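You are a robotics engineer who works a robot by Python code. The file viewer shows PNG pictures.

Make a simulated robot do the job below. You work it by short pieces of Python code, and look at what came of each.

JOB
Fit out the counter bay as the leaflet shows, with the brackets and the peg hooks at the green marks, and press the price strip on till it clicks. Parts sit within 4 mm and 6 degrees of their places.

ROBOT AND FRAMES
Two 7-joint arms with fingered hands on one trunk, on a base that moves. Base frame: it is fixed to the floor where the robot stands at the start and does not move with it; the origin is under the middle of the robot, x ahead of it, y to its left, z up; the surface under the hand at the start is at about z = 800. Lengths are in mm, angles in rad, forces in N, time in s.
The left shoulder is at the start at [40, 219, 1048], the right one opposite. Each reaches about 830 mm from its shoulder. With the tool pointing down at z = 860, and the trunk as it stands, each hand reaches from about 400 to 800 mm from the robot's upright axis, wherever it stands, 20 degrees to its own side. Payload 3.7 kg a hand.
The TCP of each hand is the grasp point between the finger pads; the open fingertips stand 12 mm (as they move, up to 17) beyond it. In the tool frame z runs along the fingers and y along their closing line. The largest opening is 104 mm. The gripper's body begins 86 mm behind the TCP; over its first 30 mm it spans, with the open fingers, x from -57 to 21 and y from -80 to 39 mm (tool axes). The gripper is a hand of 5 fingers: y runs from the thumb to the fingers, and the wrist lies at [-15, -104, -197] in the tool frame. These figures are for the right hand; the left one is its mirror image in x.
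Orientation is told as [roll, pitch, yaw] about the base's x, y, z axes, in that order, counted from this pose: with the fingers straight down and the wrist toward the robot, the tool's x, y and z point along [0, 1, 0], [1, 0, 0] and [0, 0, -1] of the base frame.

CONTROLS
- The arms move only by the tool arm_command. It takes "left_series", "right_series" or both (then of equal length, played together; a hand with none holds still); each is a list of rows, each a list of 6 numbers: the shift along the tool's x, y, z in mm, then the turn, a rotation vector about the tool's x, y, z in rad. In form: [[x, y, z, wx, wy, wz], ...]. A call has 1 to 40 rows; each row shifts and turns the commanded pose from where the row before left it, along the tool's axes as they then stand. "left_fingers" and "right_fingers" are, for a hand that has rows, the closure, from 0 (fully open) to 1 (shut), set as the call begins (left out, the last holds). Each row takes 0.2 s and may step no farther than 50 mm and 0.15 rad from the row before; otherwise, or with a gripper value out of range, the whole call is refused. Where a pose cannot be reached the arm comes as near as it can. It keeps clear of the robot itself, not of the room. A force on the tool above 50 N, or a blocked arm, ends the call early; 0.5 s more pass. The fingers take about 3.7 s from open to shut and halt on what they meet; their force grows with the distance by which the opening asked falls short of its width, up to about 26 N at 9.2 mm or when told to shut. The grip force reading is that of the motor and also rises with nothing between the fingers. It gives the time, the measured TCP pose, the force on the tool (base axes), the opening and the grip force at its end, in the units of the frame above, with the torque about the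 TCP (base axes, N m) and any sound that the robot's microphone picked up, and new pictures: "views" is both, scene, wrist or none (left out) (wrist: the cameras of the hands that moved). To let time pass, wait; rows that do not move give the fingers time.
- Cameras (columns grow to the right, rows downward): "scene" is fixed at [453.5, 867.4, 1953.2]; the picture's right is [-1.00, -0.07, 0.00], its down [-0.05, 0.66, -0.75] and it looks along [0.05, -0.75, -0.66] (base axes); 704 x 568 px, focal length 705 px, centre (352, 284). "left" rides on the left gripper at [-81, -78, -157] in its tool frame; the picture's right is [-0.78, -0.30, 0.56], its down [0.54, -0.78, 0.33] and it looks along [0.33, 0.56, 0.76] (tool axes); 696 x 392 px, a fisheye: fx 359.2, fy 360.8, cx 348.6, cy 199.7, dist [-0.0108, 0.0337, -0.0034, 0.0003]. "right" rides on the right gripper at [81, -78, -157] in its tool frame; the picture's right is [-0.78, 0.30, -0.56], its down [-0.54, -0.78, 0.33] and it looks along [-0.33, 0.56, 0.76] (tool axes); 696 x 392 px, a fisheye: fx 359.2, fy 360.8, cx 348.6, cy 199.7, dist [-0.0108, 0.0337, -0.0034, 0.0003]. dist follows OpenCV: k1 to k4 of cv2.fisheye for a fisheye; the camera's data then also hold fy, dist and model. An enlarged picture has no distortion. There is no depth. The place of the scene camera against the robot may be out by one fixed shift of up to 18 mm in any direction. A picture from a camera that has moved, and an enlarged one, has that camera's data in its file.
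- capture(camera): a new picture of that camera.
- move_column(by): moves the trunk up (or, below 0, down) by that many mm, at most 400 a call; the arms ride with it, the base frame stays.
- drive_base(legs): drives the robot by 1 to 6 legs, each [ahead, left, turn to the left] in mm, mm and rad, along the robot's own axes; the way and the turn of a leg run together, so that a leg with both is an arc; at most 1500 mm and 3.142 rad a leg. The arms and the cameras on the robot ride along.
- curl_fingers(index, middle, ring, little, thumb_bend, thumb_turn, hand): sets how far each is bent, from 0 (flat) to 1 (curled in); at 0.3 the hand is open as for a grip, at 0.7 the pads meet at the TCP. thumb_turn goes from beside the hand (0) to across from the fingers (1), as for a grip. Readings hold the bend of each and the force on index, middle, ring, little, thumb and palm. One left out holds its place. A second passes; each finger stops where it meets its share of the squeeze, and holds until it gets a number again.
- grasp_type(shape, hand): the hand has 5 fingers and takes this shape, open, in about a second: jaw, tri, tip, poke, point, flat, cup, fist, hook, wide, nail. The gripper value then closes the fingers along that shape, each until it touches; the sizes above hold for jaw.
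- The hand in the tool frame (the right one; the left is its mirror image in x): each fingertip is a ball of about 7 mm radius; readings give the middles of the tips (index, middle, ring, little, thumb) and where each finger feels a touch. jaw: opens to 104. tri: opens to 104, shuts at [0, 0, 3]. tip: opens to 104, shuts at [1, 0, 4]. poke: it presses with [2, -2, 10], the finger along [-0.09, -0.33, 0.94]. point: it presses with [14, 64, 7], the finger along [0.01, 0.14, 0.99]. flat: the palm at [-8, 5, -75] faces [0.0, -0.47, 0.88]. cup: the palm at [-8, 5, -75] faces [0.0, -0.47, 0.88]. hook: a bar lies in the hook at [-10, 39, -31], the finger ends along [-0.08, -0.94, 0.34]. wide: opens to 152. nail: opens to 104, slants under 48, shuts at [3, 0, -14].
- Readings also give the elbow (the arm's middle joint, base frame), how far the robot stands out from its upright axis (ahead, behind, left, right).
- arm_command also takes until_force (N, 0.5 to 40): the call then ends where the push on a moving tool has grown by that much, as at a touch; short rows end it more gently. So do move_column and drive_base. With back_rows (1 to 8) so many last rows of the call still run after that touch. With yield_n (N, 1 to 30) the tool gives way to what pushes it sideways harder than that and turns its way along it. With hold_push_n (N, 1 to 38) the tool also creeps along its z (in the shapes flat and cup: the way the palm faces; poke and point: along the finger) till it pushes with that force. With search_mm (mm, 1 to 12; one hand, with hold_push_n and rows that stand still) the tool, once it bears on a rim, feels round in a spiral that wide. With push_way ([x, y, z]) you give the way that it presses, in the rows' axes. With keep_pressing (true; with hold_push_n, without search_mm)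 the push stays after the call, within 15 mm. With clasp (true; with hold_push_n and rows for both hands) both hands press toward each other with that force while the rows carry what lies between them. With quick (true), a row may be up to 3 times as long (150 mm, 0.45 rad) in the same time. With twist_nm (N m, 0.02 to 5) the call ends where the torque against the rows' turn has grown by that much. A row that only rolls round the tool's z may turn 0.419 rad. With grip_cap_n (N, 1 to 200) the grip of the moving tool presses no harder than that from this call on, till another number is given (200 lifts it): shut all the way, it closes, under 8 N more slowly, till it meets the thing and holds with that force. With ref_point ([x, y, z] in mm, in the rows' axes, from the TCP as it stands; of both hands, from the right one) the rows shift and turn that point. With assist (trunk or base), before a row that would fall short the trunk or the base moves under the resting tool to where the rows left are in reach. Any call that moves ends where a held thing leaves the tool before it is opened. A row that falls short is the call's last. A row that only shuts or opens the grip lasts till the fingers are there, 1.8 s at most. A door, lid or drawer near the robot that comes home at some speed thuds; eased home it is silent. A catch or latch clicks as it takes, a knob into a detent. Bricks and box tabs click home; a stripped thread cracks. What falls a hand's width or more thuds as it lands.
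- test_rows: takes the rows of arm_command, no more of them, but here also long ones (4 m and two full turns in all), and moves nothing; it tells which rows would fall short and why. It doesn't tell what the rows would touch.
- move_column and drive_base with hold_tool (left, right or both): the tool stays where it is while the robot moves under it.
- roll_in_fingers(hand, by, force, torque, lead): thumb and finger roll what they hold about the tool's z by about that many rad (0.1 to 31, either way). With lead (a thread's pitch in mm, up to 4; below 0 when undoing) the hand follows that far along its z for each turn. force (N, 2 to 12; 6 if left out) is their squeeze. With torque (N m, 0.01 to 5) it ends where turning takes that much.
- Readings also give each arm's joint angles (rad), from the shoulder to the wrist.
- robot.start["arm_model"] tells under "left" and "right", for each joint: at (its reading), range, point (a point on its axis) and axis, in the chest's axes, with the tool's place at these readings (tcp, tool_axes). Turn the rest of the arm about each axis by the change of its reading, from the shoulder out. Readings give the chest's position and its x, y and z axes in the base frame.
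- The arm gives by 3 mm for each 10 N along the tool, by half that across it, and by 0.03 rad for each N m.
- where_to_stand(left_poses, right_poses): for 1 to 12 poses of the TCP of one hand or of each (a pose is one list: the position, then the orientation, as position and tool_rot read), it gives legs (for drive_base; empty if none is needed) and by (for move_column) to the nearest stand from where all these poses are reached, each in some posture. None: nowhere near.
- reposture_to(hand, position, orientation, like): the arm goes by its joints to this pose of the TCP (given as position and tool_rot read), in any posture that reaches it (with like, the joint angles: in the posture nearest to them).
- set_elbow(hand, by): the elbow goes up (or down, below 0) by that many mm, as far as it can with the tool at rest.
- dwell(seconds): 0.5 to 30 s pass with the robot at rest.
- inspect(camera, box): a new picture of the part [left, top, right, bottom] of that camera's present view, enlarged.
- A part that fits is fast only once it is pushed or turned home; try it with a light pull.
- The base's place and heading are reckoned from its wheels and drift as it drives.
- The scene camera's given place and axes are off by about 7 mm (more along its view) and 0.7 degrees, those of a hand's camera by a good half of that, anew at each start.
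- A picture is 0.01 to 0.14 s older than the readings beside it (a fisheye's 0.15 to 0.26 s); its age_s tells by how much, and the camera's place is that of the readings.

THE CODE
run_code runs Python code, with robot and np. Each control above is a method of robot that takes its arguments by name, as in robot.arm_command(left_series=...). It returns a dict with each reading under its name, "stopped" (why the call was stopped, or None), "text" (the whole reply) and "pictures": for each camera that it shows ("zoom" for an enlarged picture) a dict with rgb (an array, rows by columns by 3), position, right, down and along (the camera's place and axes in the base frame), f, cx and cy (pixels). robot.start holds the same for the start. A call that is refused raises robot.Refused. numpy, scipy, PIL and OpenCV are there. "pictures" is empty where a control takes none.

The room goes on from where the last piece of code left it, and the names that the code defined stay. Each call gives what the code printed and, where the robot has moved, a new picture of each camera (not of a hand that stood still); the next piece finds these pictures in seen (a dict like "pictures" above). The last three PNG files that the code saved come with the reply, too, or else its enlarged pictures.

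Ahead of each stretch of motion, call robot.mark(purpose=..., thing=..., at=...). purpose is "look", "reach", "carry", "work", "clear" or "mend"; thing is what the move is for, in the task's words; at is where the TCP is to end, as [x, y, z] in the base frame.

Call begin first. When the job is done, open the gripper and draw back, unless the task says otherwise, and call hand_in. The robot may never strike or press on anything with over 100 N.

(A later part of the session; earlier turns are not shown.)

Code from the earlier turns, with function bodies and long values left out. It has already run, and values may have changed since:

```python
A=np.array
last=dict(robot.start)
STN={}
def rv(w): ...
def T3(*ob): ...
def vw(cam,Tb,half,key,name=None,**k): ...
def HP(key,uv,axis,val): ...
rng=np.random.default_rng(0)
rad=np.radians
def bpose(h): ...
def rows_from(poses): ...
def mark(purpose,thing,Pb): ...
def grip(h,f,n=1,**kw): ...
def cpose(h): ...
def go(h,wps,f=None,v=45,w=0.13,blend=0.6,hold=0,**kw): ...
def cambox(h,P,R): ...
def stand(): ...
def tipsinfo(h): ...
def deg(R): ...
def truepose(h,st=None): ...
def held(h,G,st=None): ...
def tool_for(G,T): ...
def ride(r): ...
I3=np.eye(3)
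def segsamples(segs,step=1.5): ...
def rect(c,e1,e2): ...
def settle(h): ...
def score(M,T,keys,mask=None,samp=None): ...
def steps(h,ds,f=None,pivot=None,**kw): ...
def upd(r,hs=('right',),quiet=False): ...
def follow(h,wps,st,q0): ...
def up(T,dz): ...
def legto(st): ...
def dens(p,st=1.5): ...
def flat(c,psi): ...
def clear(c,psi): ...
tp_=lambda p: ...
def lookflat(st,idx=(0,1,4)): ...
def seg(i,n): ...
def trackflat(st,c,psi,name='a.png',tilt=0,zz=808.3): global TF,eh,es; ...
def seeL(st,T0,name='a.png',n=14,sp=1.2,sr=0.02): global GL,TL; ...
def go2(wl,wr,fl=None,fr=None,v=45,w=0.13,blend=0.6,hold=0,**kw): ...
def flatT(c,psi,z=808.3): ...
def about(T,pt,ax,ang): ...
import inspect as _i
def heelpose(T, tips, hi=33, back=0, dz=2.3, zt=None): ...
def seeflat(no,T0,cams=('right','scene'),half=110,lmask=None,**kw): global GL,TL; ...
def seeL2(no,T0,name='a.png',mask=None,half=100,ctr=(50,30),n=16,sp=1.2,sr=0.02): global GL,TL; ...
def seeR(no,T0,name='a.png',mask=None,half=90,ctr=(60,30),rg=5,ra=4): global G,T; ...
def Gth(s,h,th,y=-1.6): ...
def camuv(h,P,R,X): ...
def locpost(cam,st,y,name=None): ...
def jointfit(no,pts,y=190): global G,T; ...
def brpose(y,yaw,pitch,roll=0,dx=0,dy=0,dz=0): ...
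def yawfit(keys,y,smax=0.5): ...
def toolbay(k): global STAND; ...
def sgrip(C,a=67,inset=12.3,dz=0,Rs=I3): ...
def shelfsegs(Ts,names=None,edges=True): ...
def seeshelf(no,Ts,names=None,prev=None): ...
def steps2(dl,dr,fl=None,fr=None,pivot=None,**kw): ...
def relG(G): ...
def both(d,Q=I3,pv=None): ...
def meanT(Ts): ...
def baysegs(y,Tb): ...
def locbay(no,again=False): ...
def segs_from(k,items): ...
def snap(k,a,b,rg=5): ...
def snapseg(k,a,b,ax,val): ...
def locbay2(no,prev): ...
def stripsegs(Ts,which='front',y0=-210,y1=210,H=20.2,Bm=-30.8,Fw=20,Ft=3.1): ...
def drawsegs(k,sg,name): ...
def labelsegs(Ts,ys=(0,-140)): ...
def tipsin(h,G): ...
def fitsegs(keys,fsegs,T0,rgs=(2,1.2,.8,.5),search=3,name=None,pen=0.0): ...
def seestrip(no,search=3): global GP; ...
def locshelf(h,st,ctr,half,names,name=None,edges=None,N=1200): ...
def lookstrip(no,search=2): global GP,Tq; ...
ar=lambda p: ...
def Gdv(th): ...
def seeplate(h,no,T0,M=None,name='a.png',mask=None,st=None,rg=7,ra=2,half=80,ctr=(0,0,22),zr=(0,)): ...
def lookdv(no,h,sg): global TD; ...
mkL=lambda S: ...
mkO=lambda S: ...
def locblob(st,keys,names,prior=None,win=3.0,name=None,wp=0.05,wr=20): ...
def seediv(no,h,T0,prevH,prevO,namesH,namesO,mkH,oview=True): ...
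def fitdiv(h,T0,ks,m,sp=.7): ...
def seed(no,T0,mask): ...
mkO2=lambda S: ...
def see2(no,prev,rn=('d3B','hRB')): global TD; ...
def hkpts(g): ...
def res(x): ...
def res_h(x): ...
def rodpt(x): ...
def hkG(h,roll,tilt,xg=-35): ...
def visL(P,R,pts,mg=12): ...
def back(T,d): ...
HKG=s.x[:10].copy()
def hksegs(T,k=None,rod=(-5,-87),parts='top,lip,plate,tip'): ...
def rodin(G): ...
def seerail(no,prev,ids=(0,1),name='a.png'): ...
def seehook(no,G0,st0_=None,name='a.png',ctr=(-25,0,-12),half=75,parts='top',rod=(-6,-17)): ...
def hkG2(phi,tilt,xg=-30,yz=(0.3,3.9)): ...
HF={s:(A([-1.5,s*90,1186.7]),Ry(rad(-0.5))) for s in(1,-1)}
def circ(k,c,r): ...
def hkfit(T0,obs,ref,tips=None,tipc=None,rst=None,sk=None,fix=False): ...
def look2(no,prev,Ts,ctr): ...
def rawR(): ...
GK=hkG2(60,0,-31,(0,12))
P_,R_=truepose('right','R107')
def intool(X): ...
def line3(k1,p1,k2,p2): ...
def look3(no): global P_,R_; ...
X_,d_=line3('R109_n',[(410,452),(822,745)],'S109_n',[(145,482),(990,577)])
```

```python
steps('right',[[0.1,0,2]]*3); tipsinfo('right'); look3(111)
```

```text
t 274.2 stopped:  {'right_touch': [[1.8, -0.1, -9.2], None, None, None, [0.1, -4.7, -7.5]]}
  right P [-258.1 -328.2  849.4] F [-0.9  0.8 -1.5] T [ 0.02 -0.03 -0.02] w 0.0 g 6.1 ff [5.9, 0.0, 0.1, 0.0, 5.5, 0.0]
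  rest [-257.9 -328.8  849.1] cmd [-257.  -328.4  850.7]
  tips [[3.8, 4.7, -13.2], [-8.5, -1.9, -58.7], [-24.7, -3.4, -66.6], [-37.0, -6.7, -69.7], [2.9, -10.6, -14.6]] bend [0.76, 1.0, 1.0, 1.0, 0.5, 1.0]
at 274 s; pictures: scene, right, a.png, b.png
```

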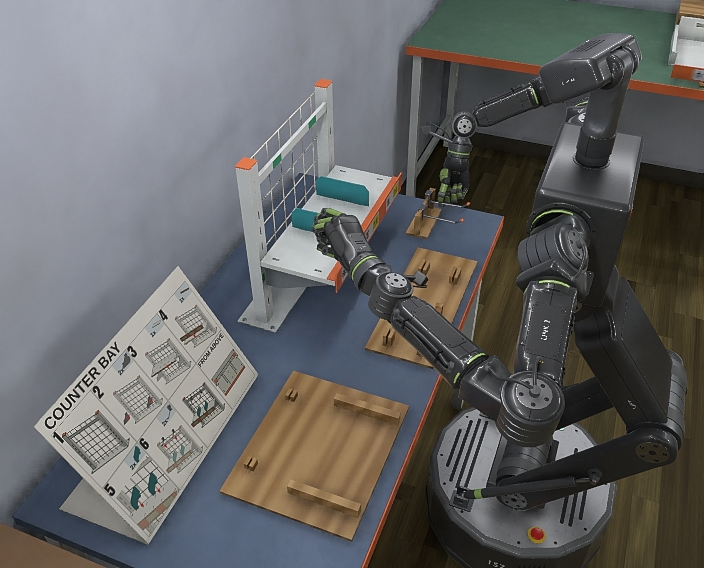

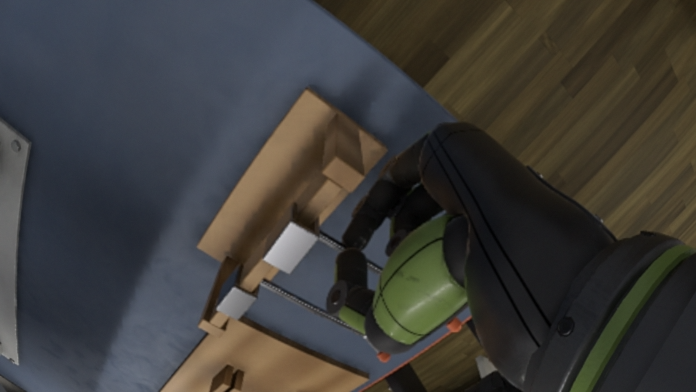

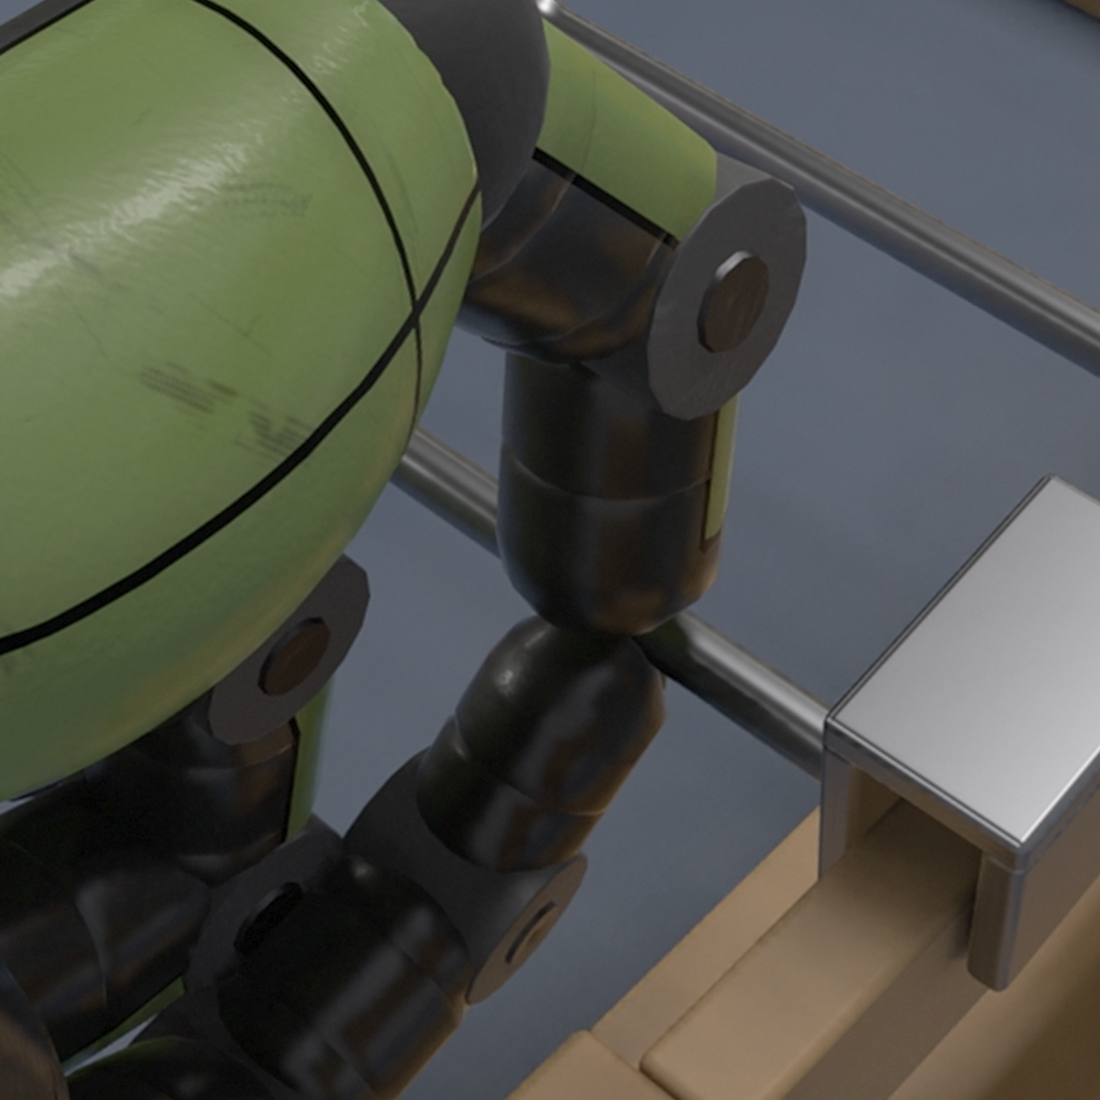

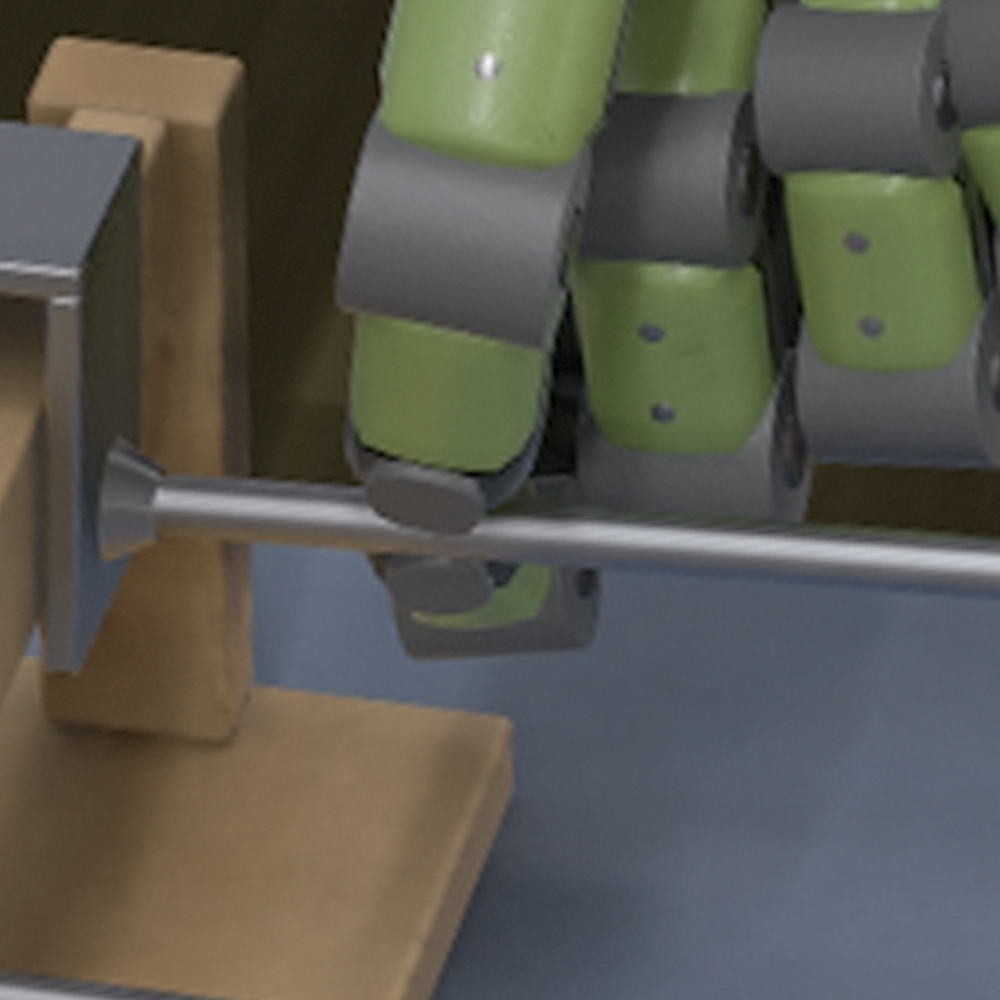

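```python
from scipy.optimize import minimize as _mn
PIN=A([3.0,-1.8,-8.3])
def hksegs2(T,k):
    p={n:A(x,float) for n,x in hkpts(HKG).items()}
    sg=hksegs(T,k,None,'top')+[(T[0]+T[1]@a_,T[0]+T[1]@b_) for a_,b_ in[(p['br']+[0,0,-3],p['lipr']),(p['fr']+[0,0,-3],p['dr'])]]
    return sg+hksegs(T,k,(-10,-19),'')+hksegs(T,k,(-39,-44),'')
def Gof(x):
    R=rv(rad(A(x[:3])))@GK[1]; return (PIN-R@rodpt(x[3]),R)
def inhand(no,x0,prev=None,name='a.png',sr=(5,2,2,1),n=40):
    st='R%d'%no; k=st+'_ih'; settle('right')
    if prev is not None: STN[st]=STN['R%d'%prev].copy()
    P,R=truepose('right',st); vw('right',P+R@[8,-8,-14],55,k,None,N=1100); I_=(np.zeros(3),I3)
    def T_(x): G=Gof(x); return P+R@G[0],R@G[1]
    def f(x): SS=segsamples(hksegs2(T_(x),k)); return -score(None,I_,[k],None,lambda M,T,v:SS)
    c=[A(x0,float)+rng.normal(0,1,4)*sr*(i>0) for i in range(n*10)]; c.sort(key=f)
    b=min([_mn(f,x,method='Nelder-Mead',options=dict(xatol=.03,fatol=1e-4,initial_simplex=np.vstack([x,x+np.diag([1,.5,.5,.3])]))) for x in c[:6]],key=lambda s:s.fun)
    T=T_(b.x); print('inhand %.3f'%-b.fun,b.x.round(2),'pose',T[0].round(1),deg(T[1])); drawsegs(k,hksegs(T,k),name); return b.x
GK=hkG2(60,0,-31,(-2,-9))
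XH=inhand(111,[3,0,0,-28],name='b.png')
steps('right',[[0,0,2.5]]*3+[[0,0,6],[0,0,8]])
XH=inhand(112,XH,111)
```

```text
inhand 0.665 [  5.7   -1.79   0.76 -27.04] pose [-228.2 -338.1  881.3] [ 5.63 -1.17  1.18]
t 275.5 stopped:  {'right_touch': [[1.7, 0.2, -8.8], None, None, None, [-0.5, -4.3, -9.5]]}
  right P [-257.2 -327.8  872. ] F [-1.  -0.2 -1.6] T [-0.01  0.02 -0.01] w 0.0 g 6.3 ff [5.8, 0.0, 0.1, 0.0, 5.9, 0.0]
  rest [-260.1 -327.4  871.5] cmd [-257.  -328.4  872.2]
inhand 0.751 [  3.68  -8.63   5.06 -26.46] pose [-228.  -333.8  900.3] [3.63 5.96 5.06]
at 276 s; pictures: scene, right, b.png, a.png
```

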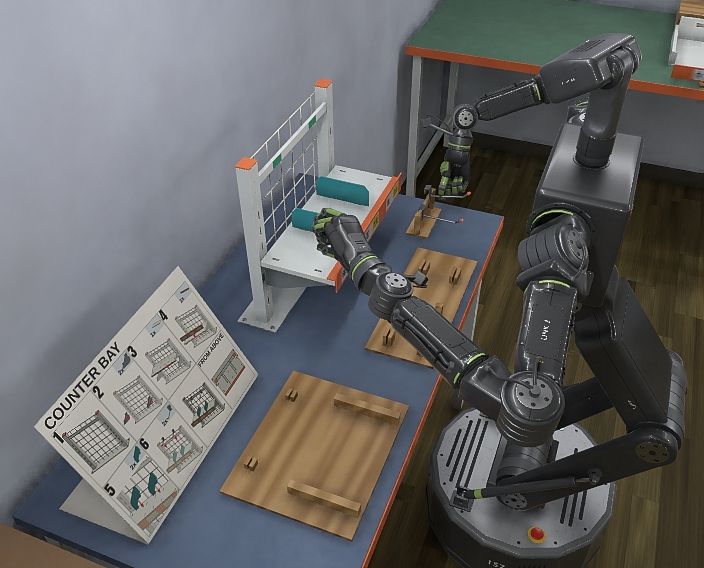

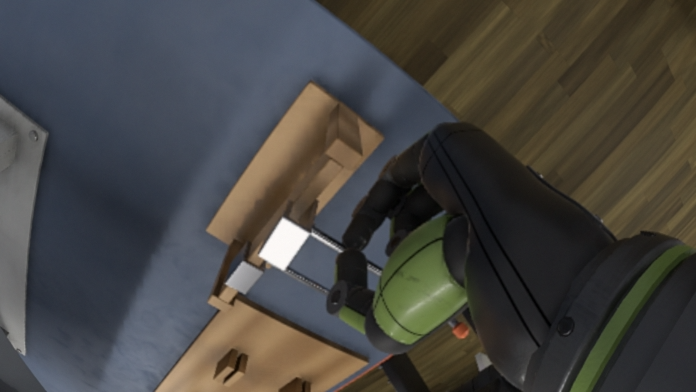

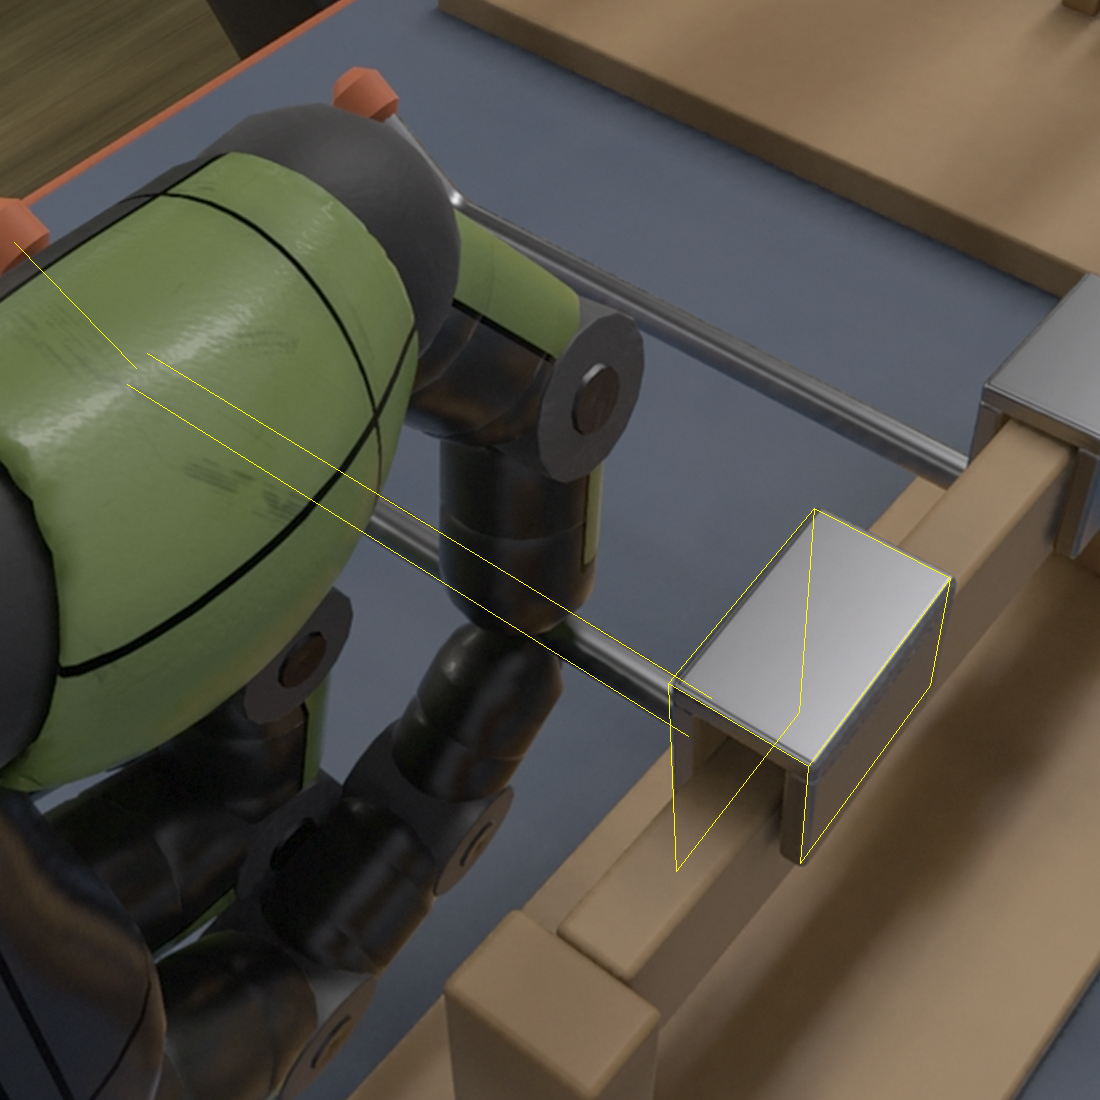

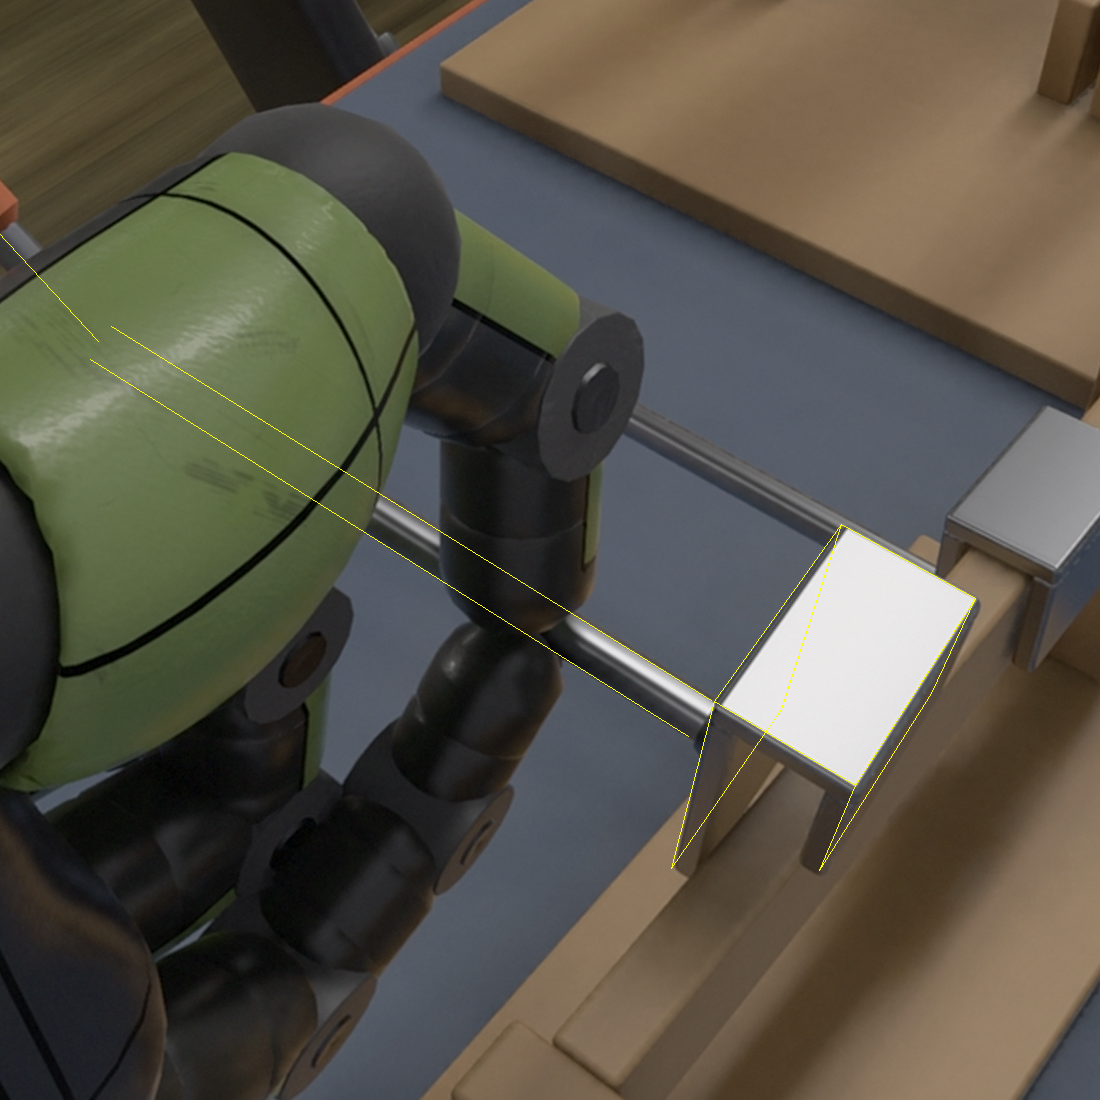

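```python
r=upd(robot.dwell(seconds=1.0),('right',)); print(r['right_mean force'] if 'right_mean force' in r else '')
XH=inhand(113,XH,111); vw('scene',truepose('right','R113')[0]+[-10,-8,10],70,'S113_n','b.png',N=1000)
```

```text
t 276.5 stopped:  {'right_touch': [[1.7, 0.0, -8.5], None, None, None, [-0.3, -3.7, -9.2]]}
  right P [-257.3 -327.7  871.7] F [-0.8 -0.2 -0.3] T [-0.02 -0.01  0.  ] w 0.0 g 5.9 ff [5.8, 0.1, 0.0, 0.0, 6.2, 0.0]
[-0.78, 0.03, -0.31]
inhand 0.749 [  4.27  -8.2    4.92 -26.48] pose [-228.1 -334.1  900.1] [4.25 5.65 4.79]
at 277 s; pictures: scene, a.png, b.png
```

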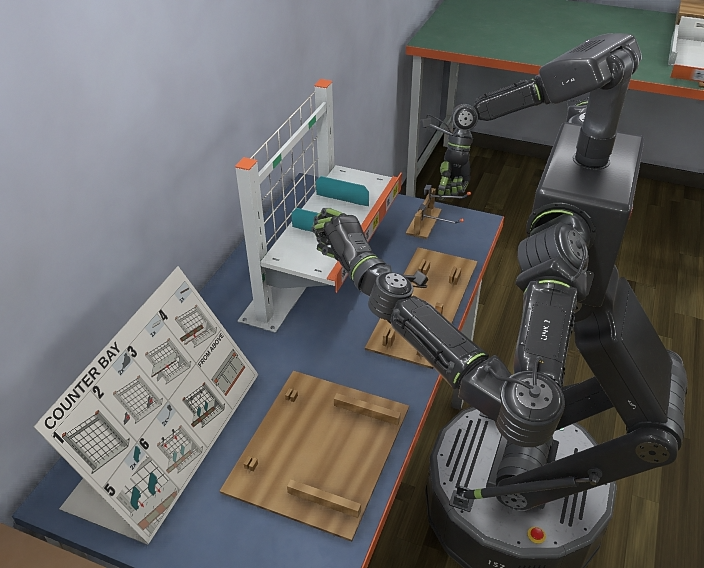

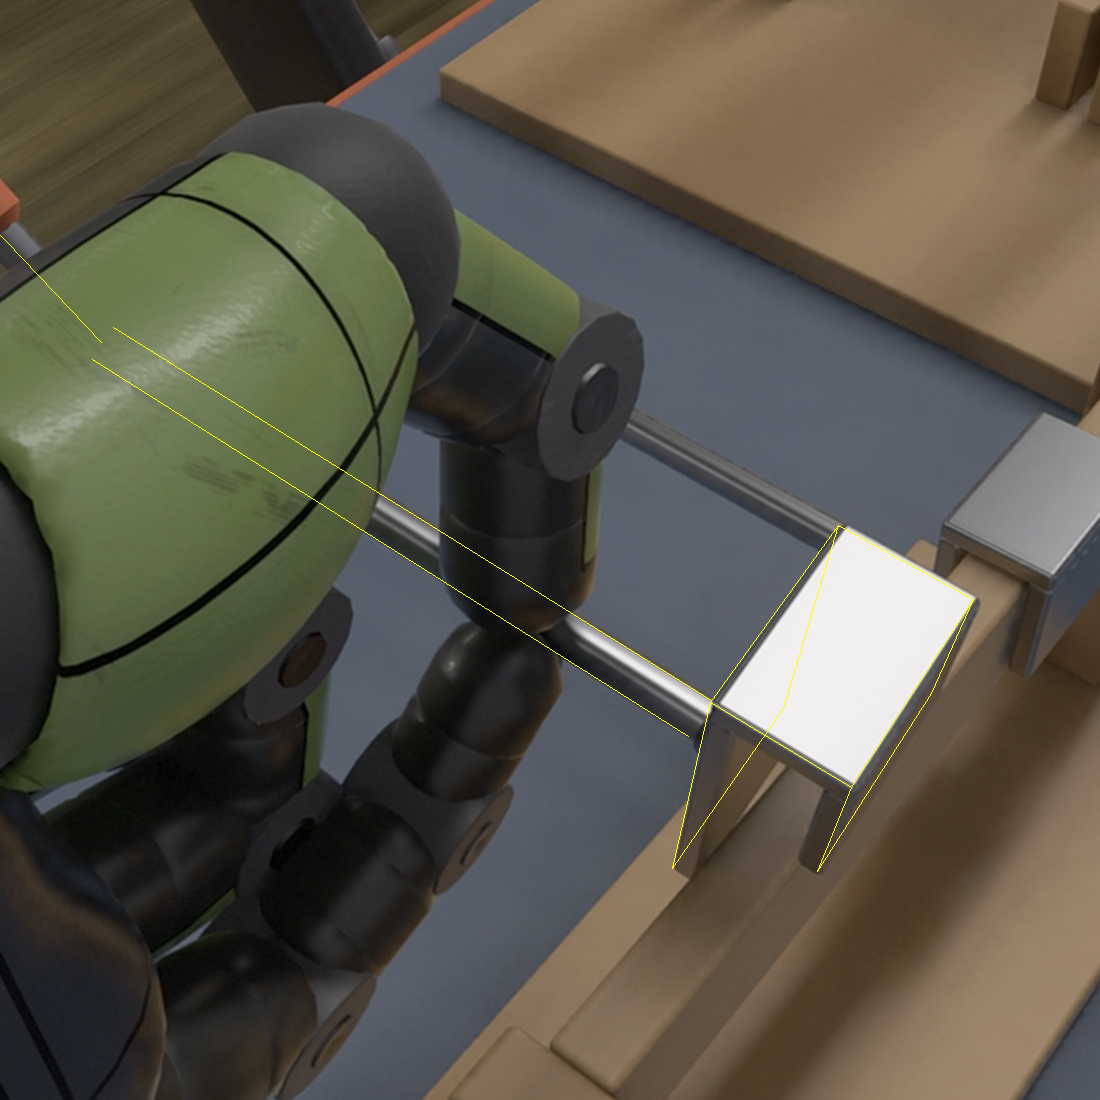

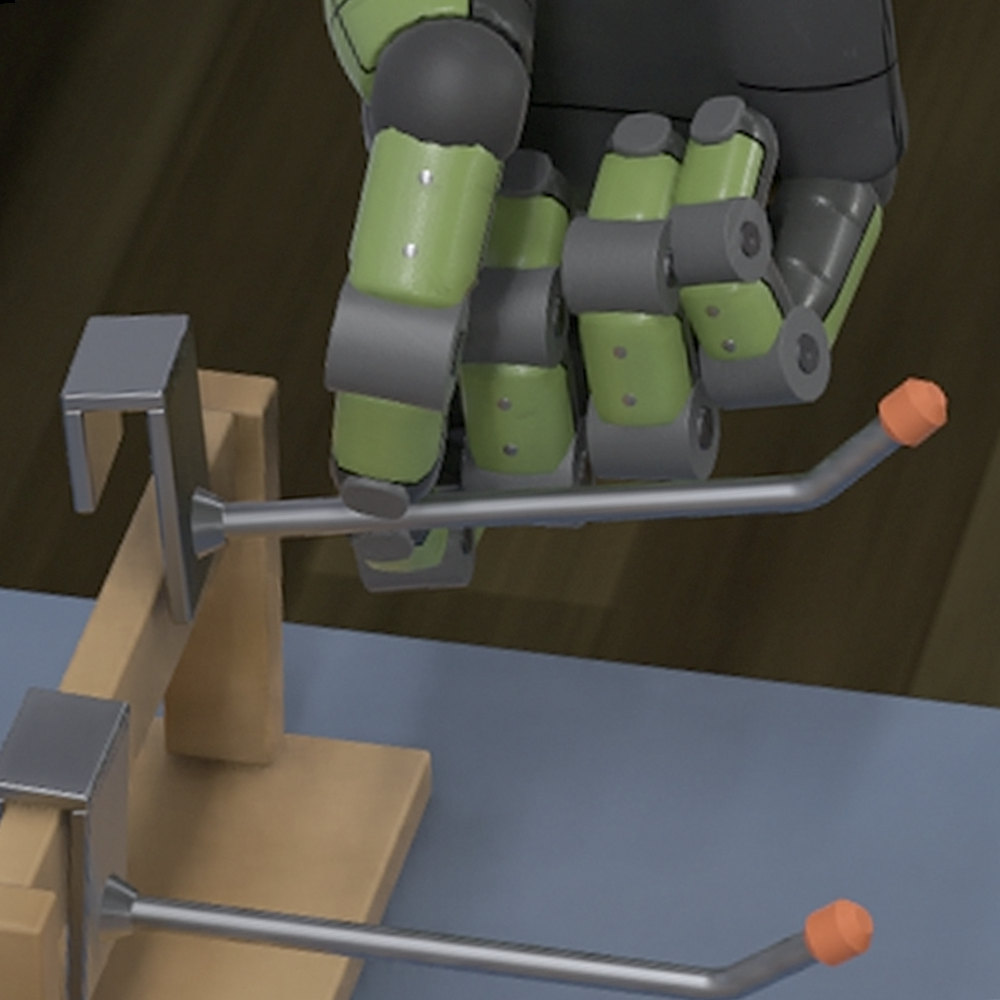

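```python
Cr=cpose('right'); pv=Cr[0]+Cr[1]@PIN
steps('right',[[-0.7,0,3.5],[-0.7,0,4.5],[-0.5,0,5,-1.3,-2,-1.5],[0,0,5,-1.3,-2,-1.5],[0,0,4,-1.3,-2,-1.5]],pivot=pv)
X1=inhand(114,XH,111,name='b.png')
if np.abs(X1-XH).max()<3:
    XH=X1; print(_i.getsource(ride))
```

```text
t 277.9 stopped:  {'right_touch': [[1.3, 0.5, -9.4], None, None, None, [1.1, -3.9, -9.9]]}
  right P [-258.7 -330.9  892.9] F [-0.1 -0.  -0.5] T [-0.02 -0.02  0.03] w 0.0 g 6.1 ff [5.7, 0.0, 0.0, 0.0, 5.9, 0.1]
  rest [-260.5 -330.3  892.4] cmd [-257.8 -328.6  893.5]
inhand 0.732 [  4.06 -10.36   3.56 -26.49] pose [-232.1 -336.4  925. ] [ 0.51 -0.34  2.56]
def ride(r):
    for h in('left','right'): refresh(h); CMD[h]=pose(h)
at 278 s; pictures: scene, right, b.png
```

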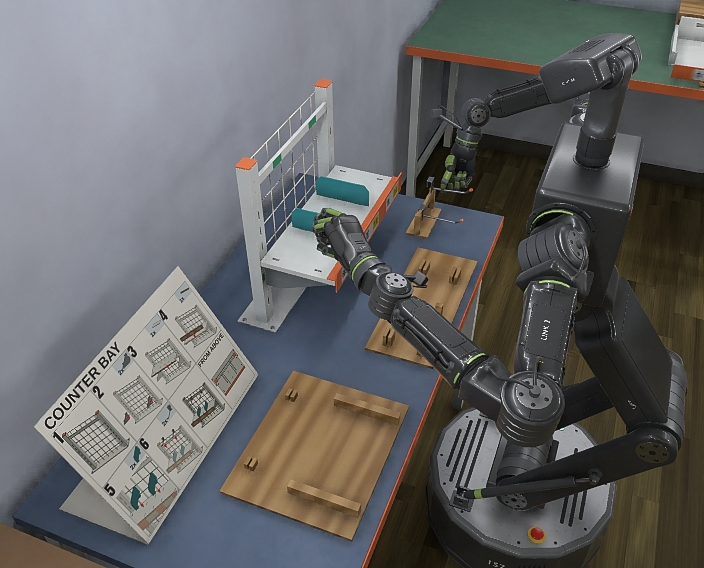

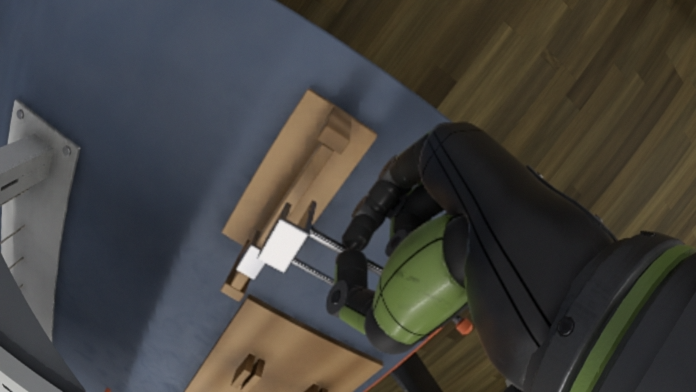

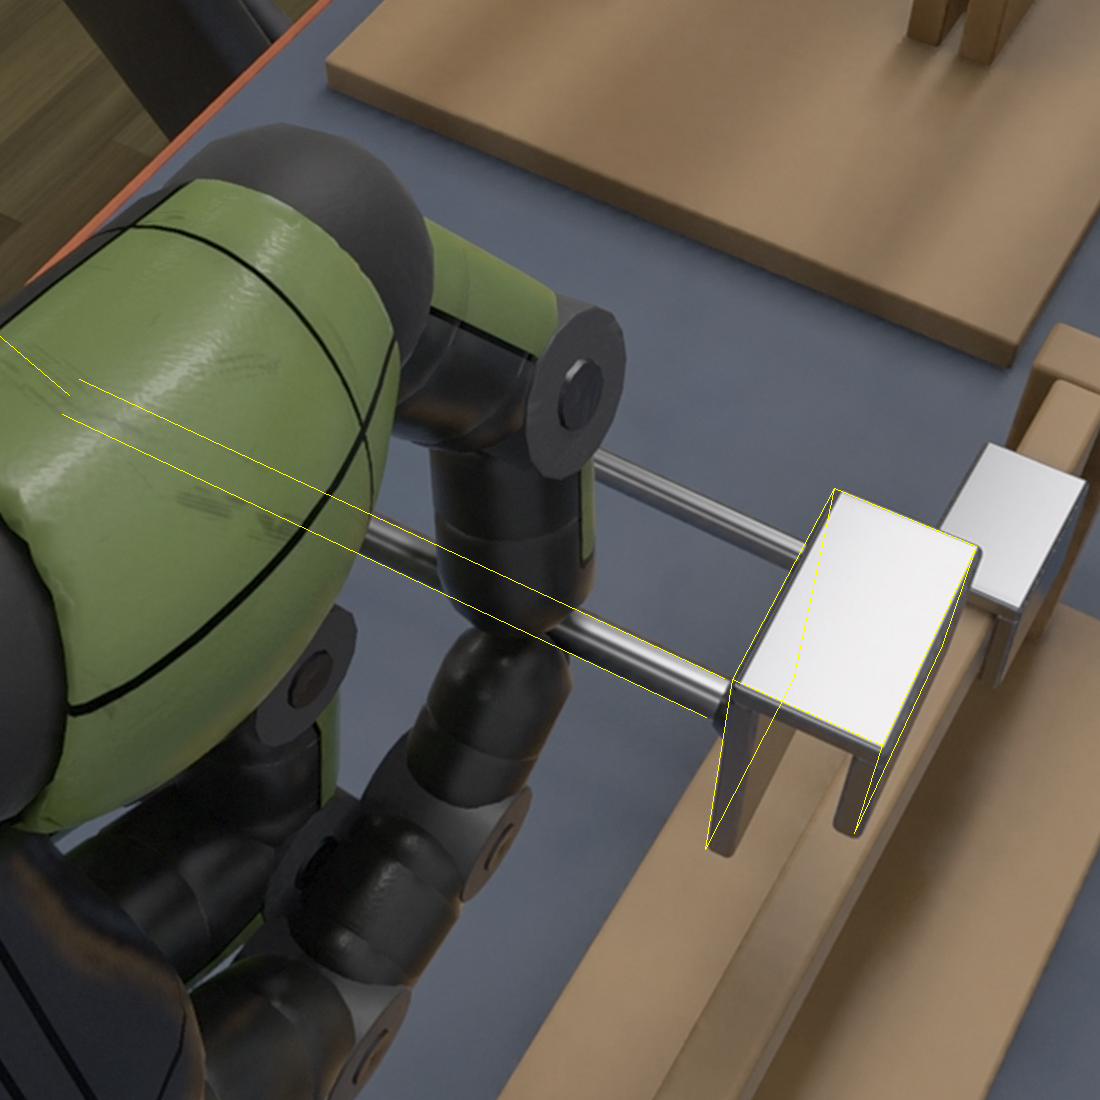

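```python
r=upd(robot.move_column(by=57),('right',)); ride(r); print(stand(),last['trunk travel left (down, up)'])
XH=inhand(115,XH,111)
HF={s:(A([-1.8,s*90,1186.7]),I3) for s in(1,-1)}
b=tool_for(Gof(XH),HF[1]); Cr=cpose('right'); print(b[0],cambox('right',*b).min(0).round(0),cambox('right',*b).max(0).round(0),(b[0]+b[1]@[-15,-104,-197]).round(0))
pr2=[(A([-255,-310,1070.]),b[1]),(A([-150,-130,1172.]),b[1]),(b[0]+[-22,0,26],b[1])]
o=follow('right',pr2+[up(b,22),b],stand(),last['right_joint angles']); print([(round(a_,3),round(b_,2),d.round(0)) for a_,b_,c,d in o])
r=robot.test_rows(right_series=rows_from([bpose('right')]+pr2+[up(b,22),b])); print(r['text'])
```

```text
t 279.2 stopped:  {'right_touch': [[0.8, 0.0, -8.1], None, None, None, [0.6, -4.1, -8.6]]}
  right P [-259.4 -329.7  948.6] F [-0.   0.7  0.1] T [-0.02 -0.01  0.01] w 0.0 g 6.1 ff [5.7, 0.1, 0.0, 0.0, 5.9, 0.0]
(np.float64(-632.9093687497513), np.float64(-18.566293904836364), np.float64(-0.012788294866247305), np.float64(1226.5423517618126)) [-466.0, 5.0]
inhand 0.724 [  5.16 -10.56   3.54 -26.51] pose [-231.4 -336.6  981.2] [ 1.63 -0.13  2.82]
[ -29.873   96.011 1154.888] [   1.  -21. 1315.] [  44.   26. 1354.] [ -79.   -1. 1350.]
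[(np.float64(0.0), np.float64(0.41), array([-557., -552., 1231.])), (np.float64(0.0), np.float64(0.33), array([-371., -452., 1292.])), (np.float64(0.0), np.float64(0.39), array([-292., -217., 1320.])), (np.float64(0.0), np.float64(0.32), array([-291., -194., 1311.])), (np.float64(0.0), np.float64(0.34), array([-287., -201., 1297.]))]
every row is in reach
right fingertips at the last pose, as now bent (base frame): [[674.0, -409.0, 1161.0], [645.0, -433.0, 1191.0], [628.0, -430.0, 1195.0], [615.0, -427.0, 1197.0], [673.0, -401.0, 1174.0]]
at 279 s; pictures: scene, right, left, a.png
```

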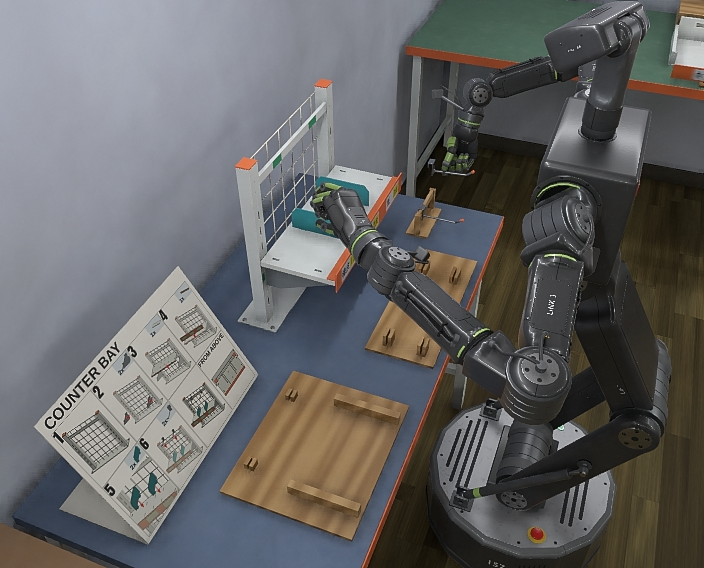

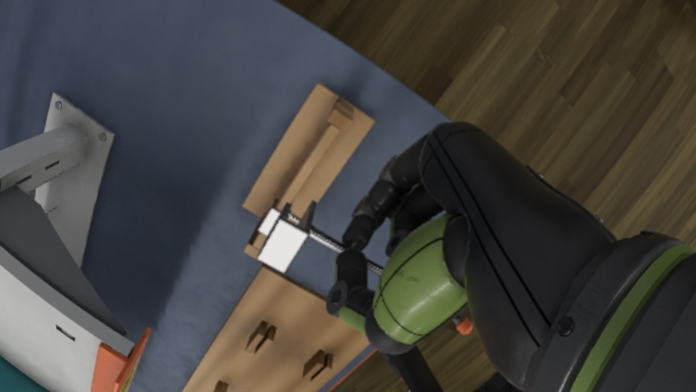

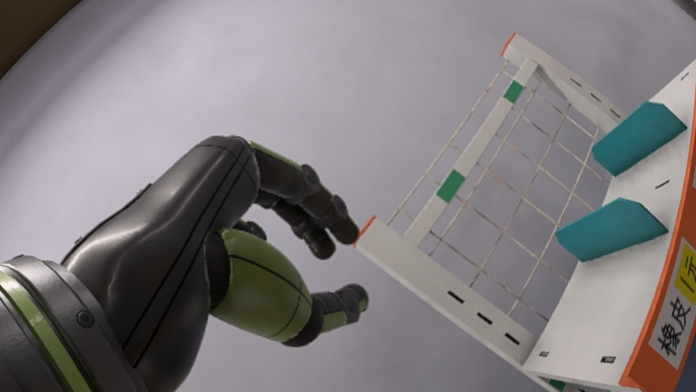

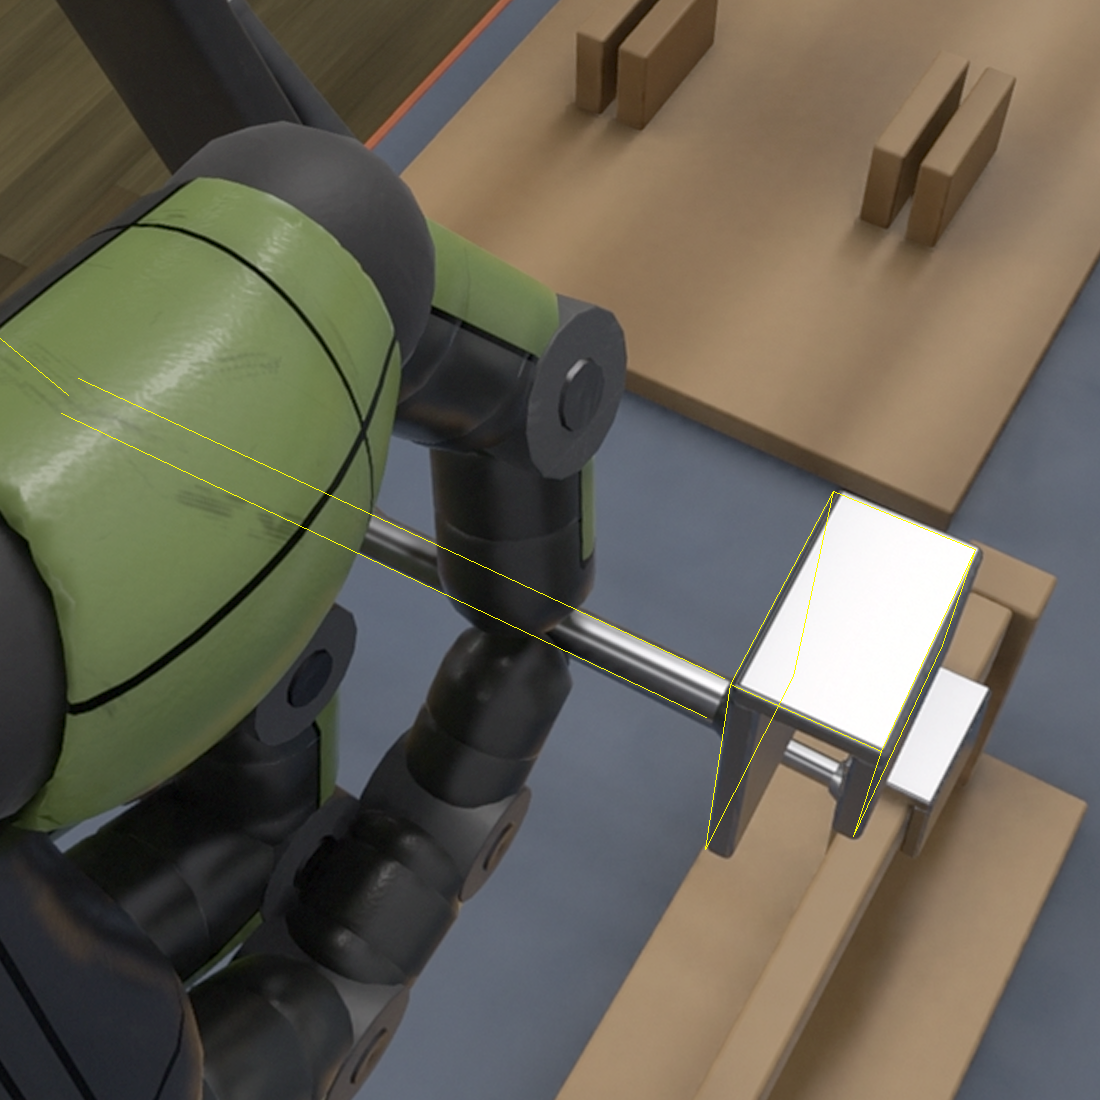

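```python
pr2[-1]=(b[0]+[-12,0,27],b[1]); pr2.insert(2,(b[0]+[-45,-30,27],b[1]))
go('right',pr2,v=28)
STN['R116']=np.zeros(6); XH=inhand(116,XH,None,name='c.png')
def barsegs(y0=-172,y1=172): return [(A([x,y0,z]),A([x,y1,z])) for x,z in[(1.1,1184.2),(9.1,1184.2),(9.1,1164.2),(1.1,1164.2)]]
def marksegs(): return rect([1.1,90,1174.2],[0,40,0],[0,0,18])+rect([1.1,-90,1174.2],[0,40,0],[0,0,18])
def lookbar(no,s_,T):
    k='R%d_bar'%no; vw('right',[5,s_*90+15,1185],85,k,None,N=1300); drawsegs(k,hksegs(T,k)+barsegs(),'a.png')
    k='L%d_bar'%no; settle('left'); vw('left',[-10,s_*90,1180],65,k,None,N=1100); drawsegs(k,hksegs(T,k)+marksegs(),'b.png')
Tk=held('right',Gof(XH),'R116'); lookbar(116,1,Tk)
```

```text
t 284.9 stopped:  {'right_touch': [[1.1, -0.3, -8.0], None, None, None, [1.1, -4.2, -8.9]]}
  right P [ -41.3   96.1 1180.8] F [-0.5 -0.1 -1.3] T [ 0.02 -0.02  0.03] w 0.0 g 6.0 ff [5.6, 0.0, 0.1, 0.0, 5.7, 0.0]
  rows 24 rest [ -42.2   95.8 1181.5] err [-0.3 -0.2 -0.4] [-2. -6.  5.]
inhand 0.732 [  4.12 -11.26   3.83 -26.29] pose [ -14.2   90.6 1213.1] [-1.11  0.35  0.68]
at 285 s; pictures: scene, right, c.png, a.png, b.png
```

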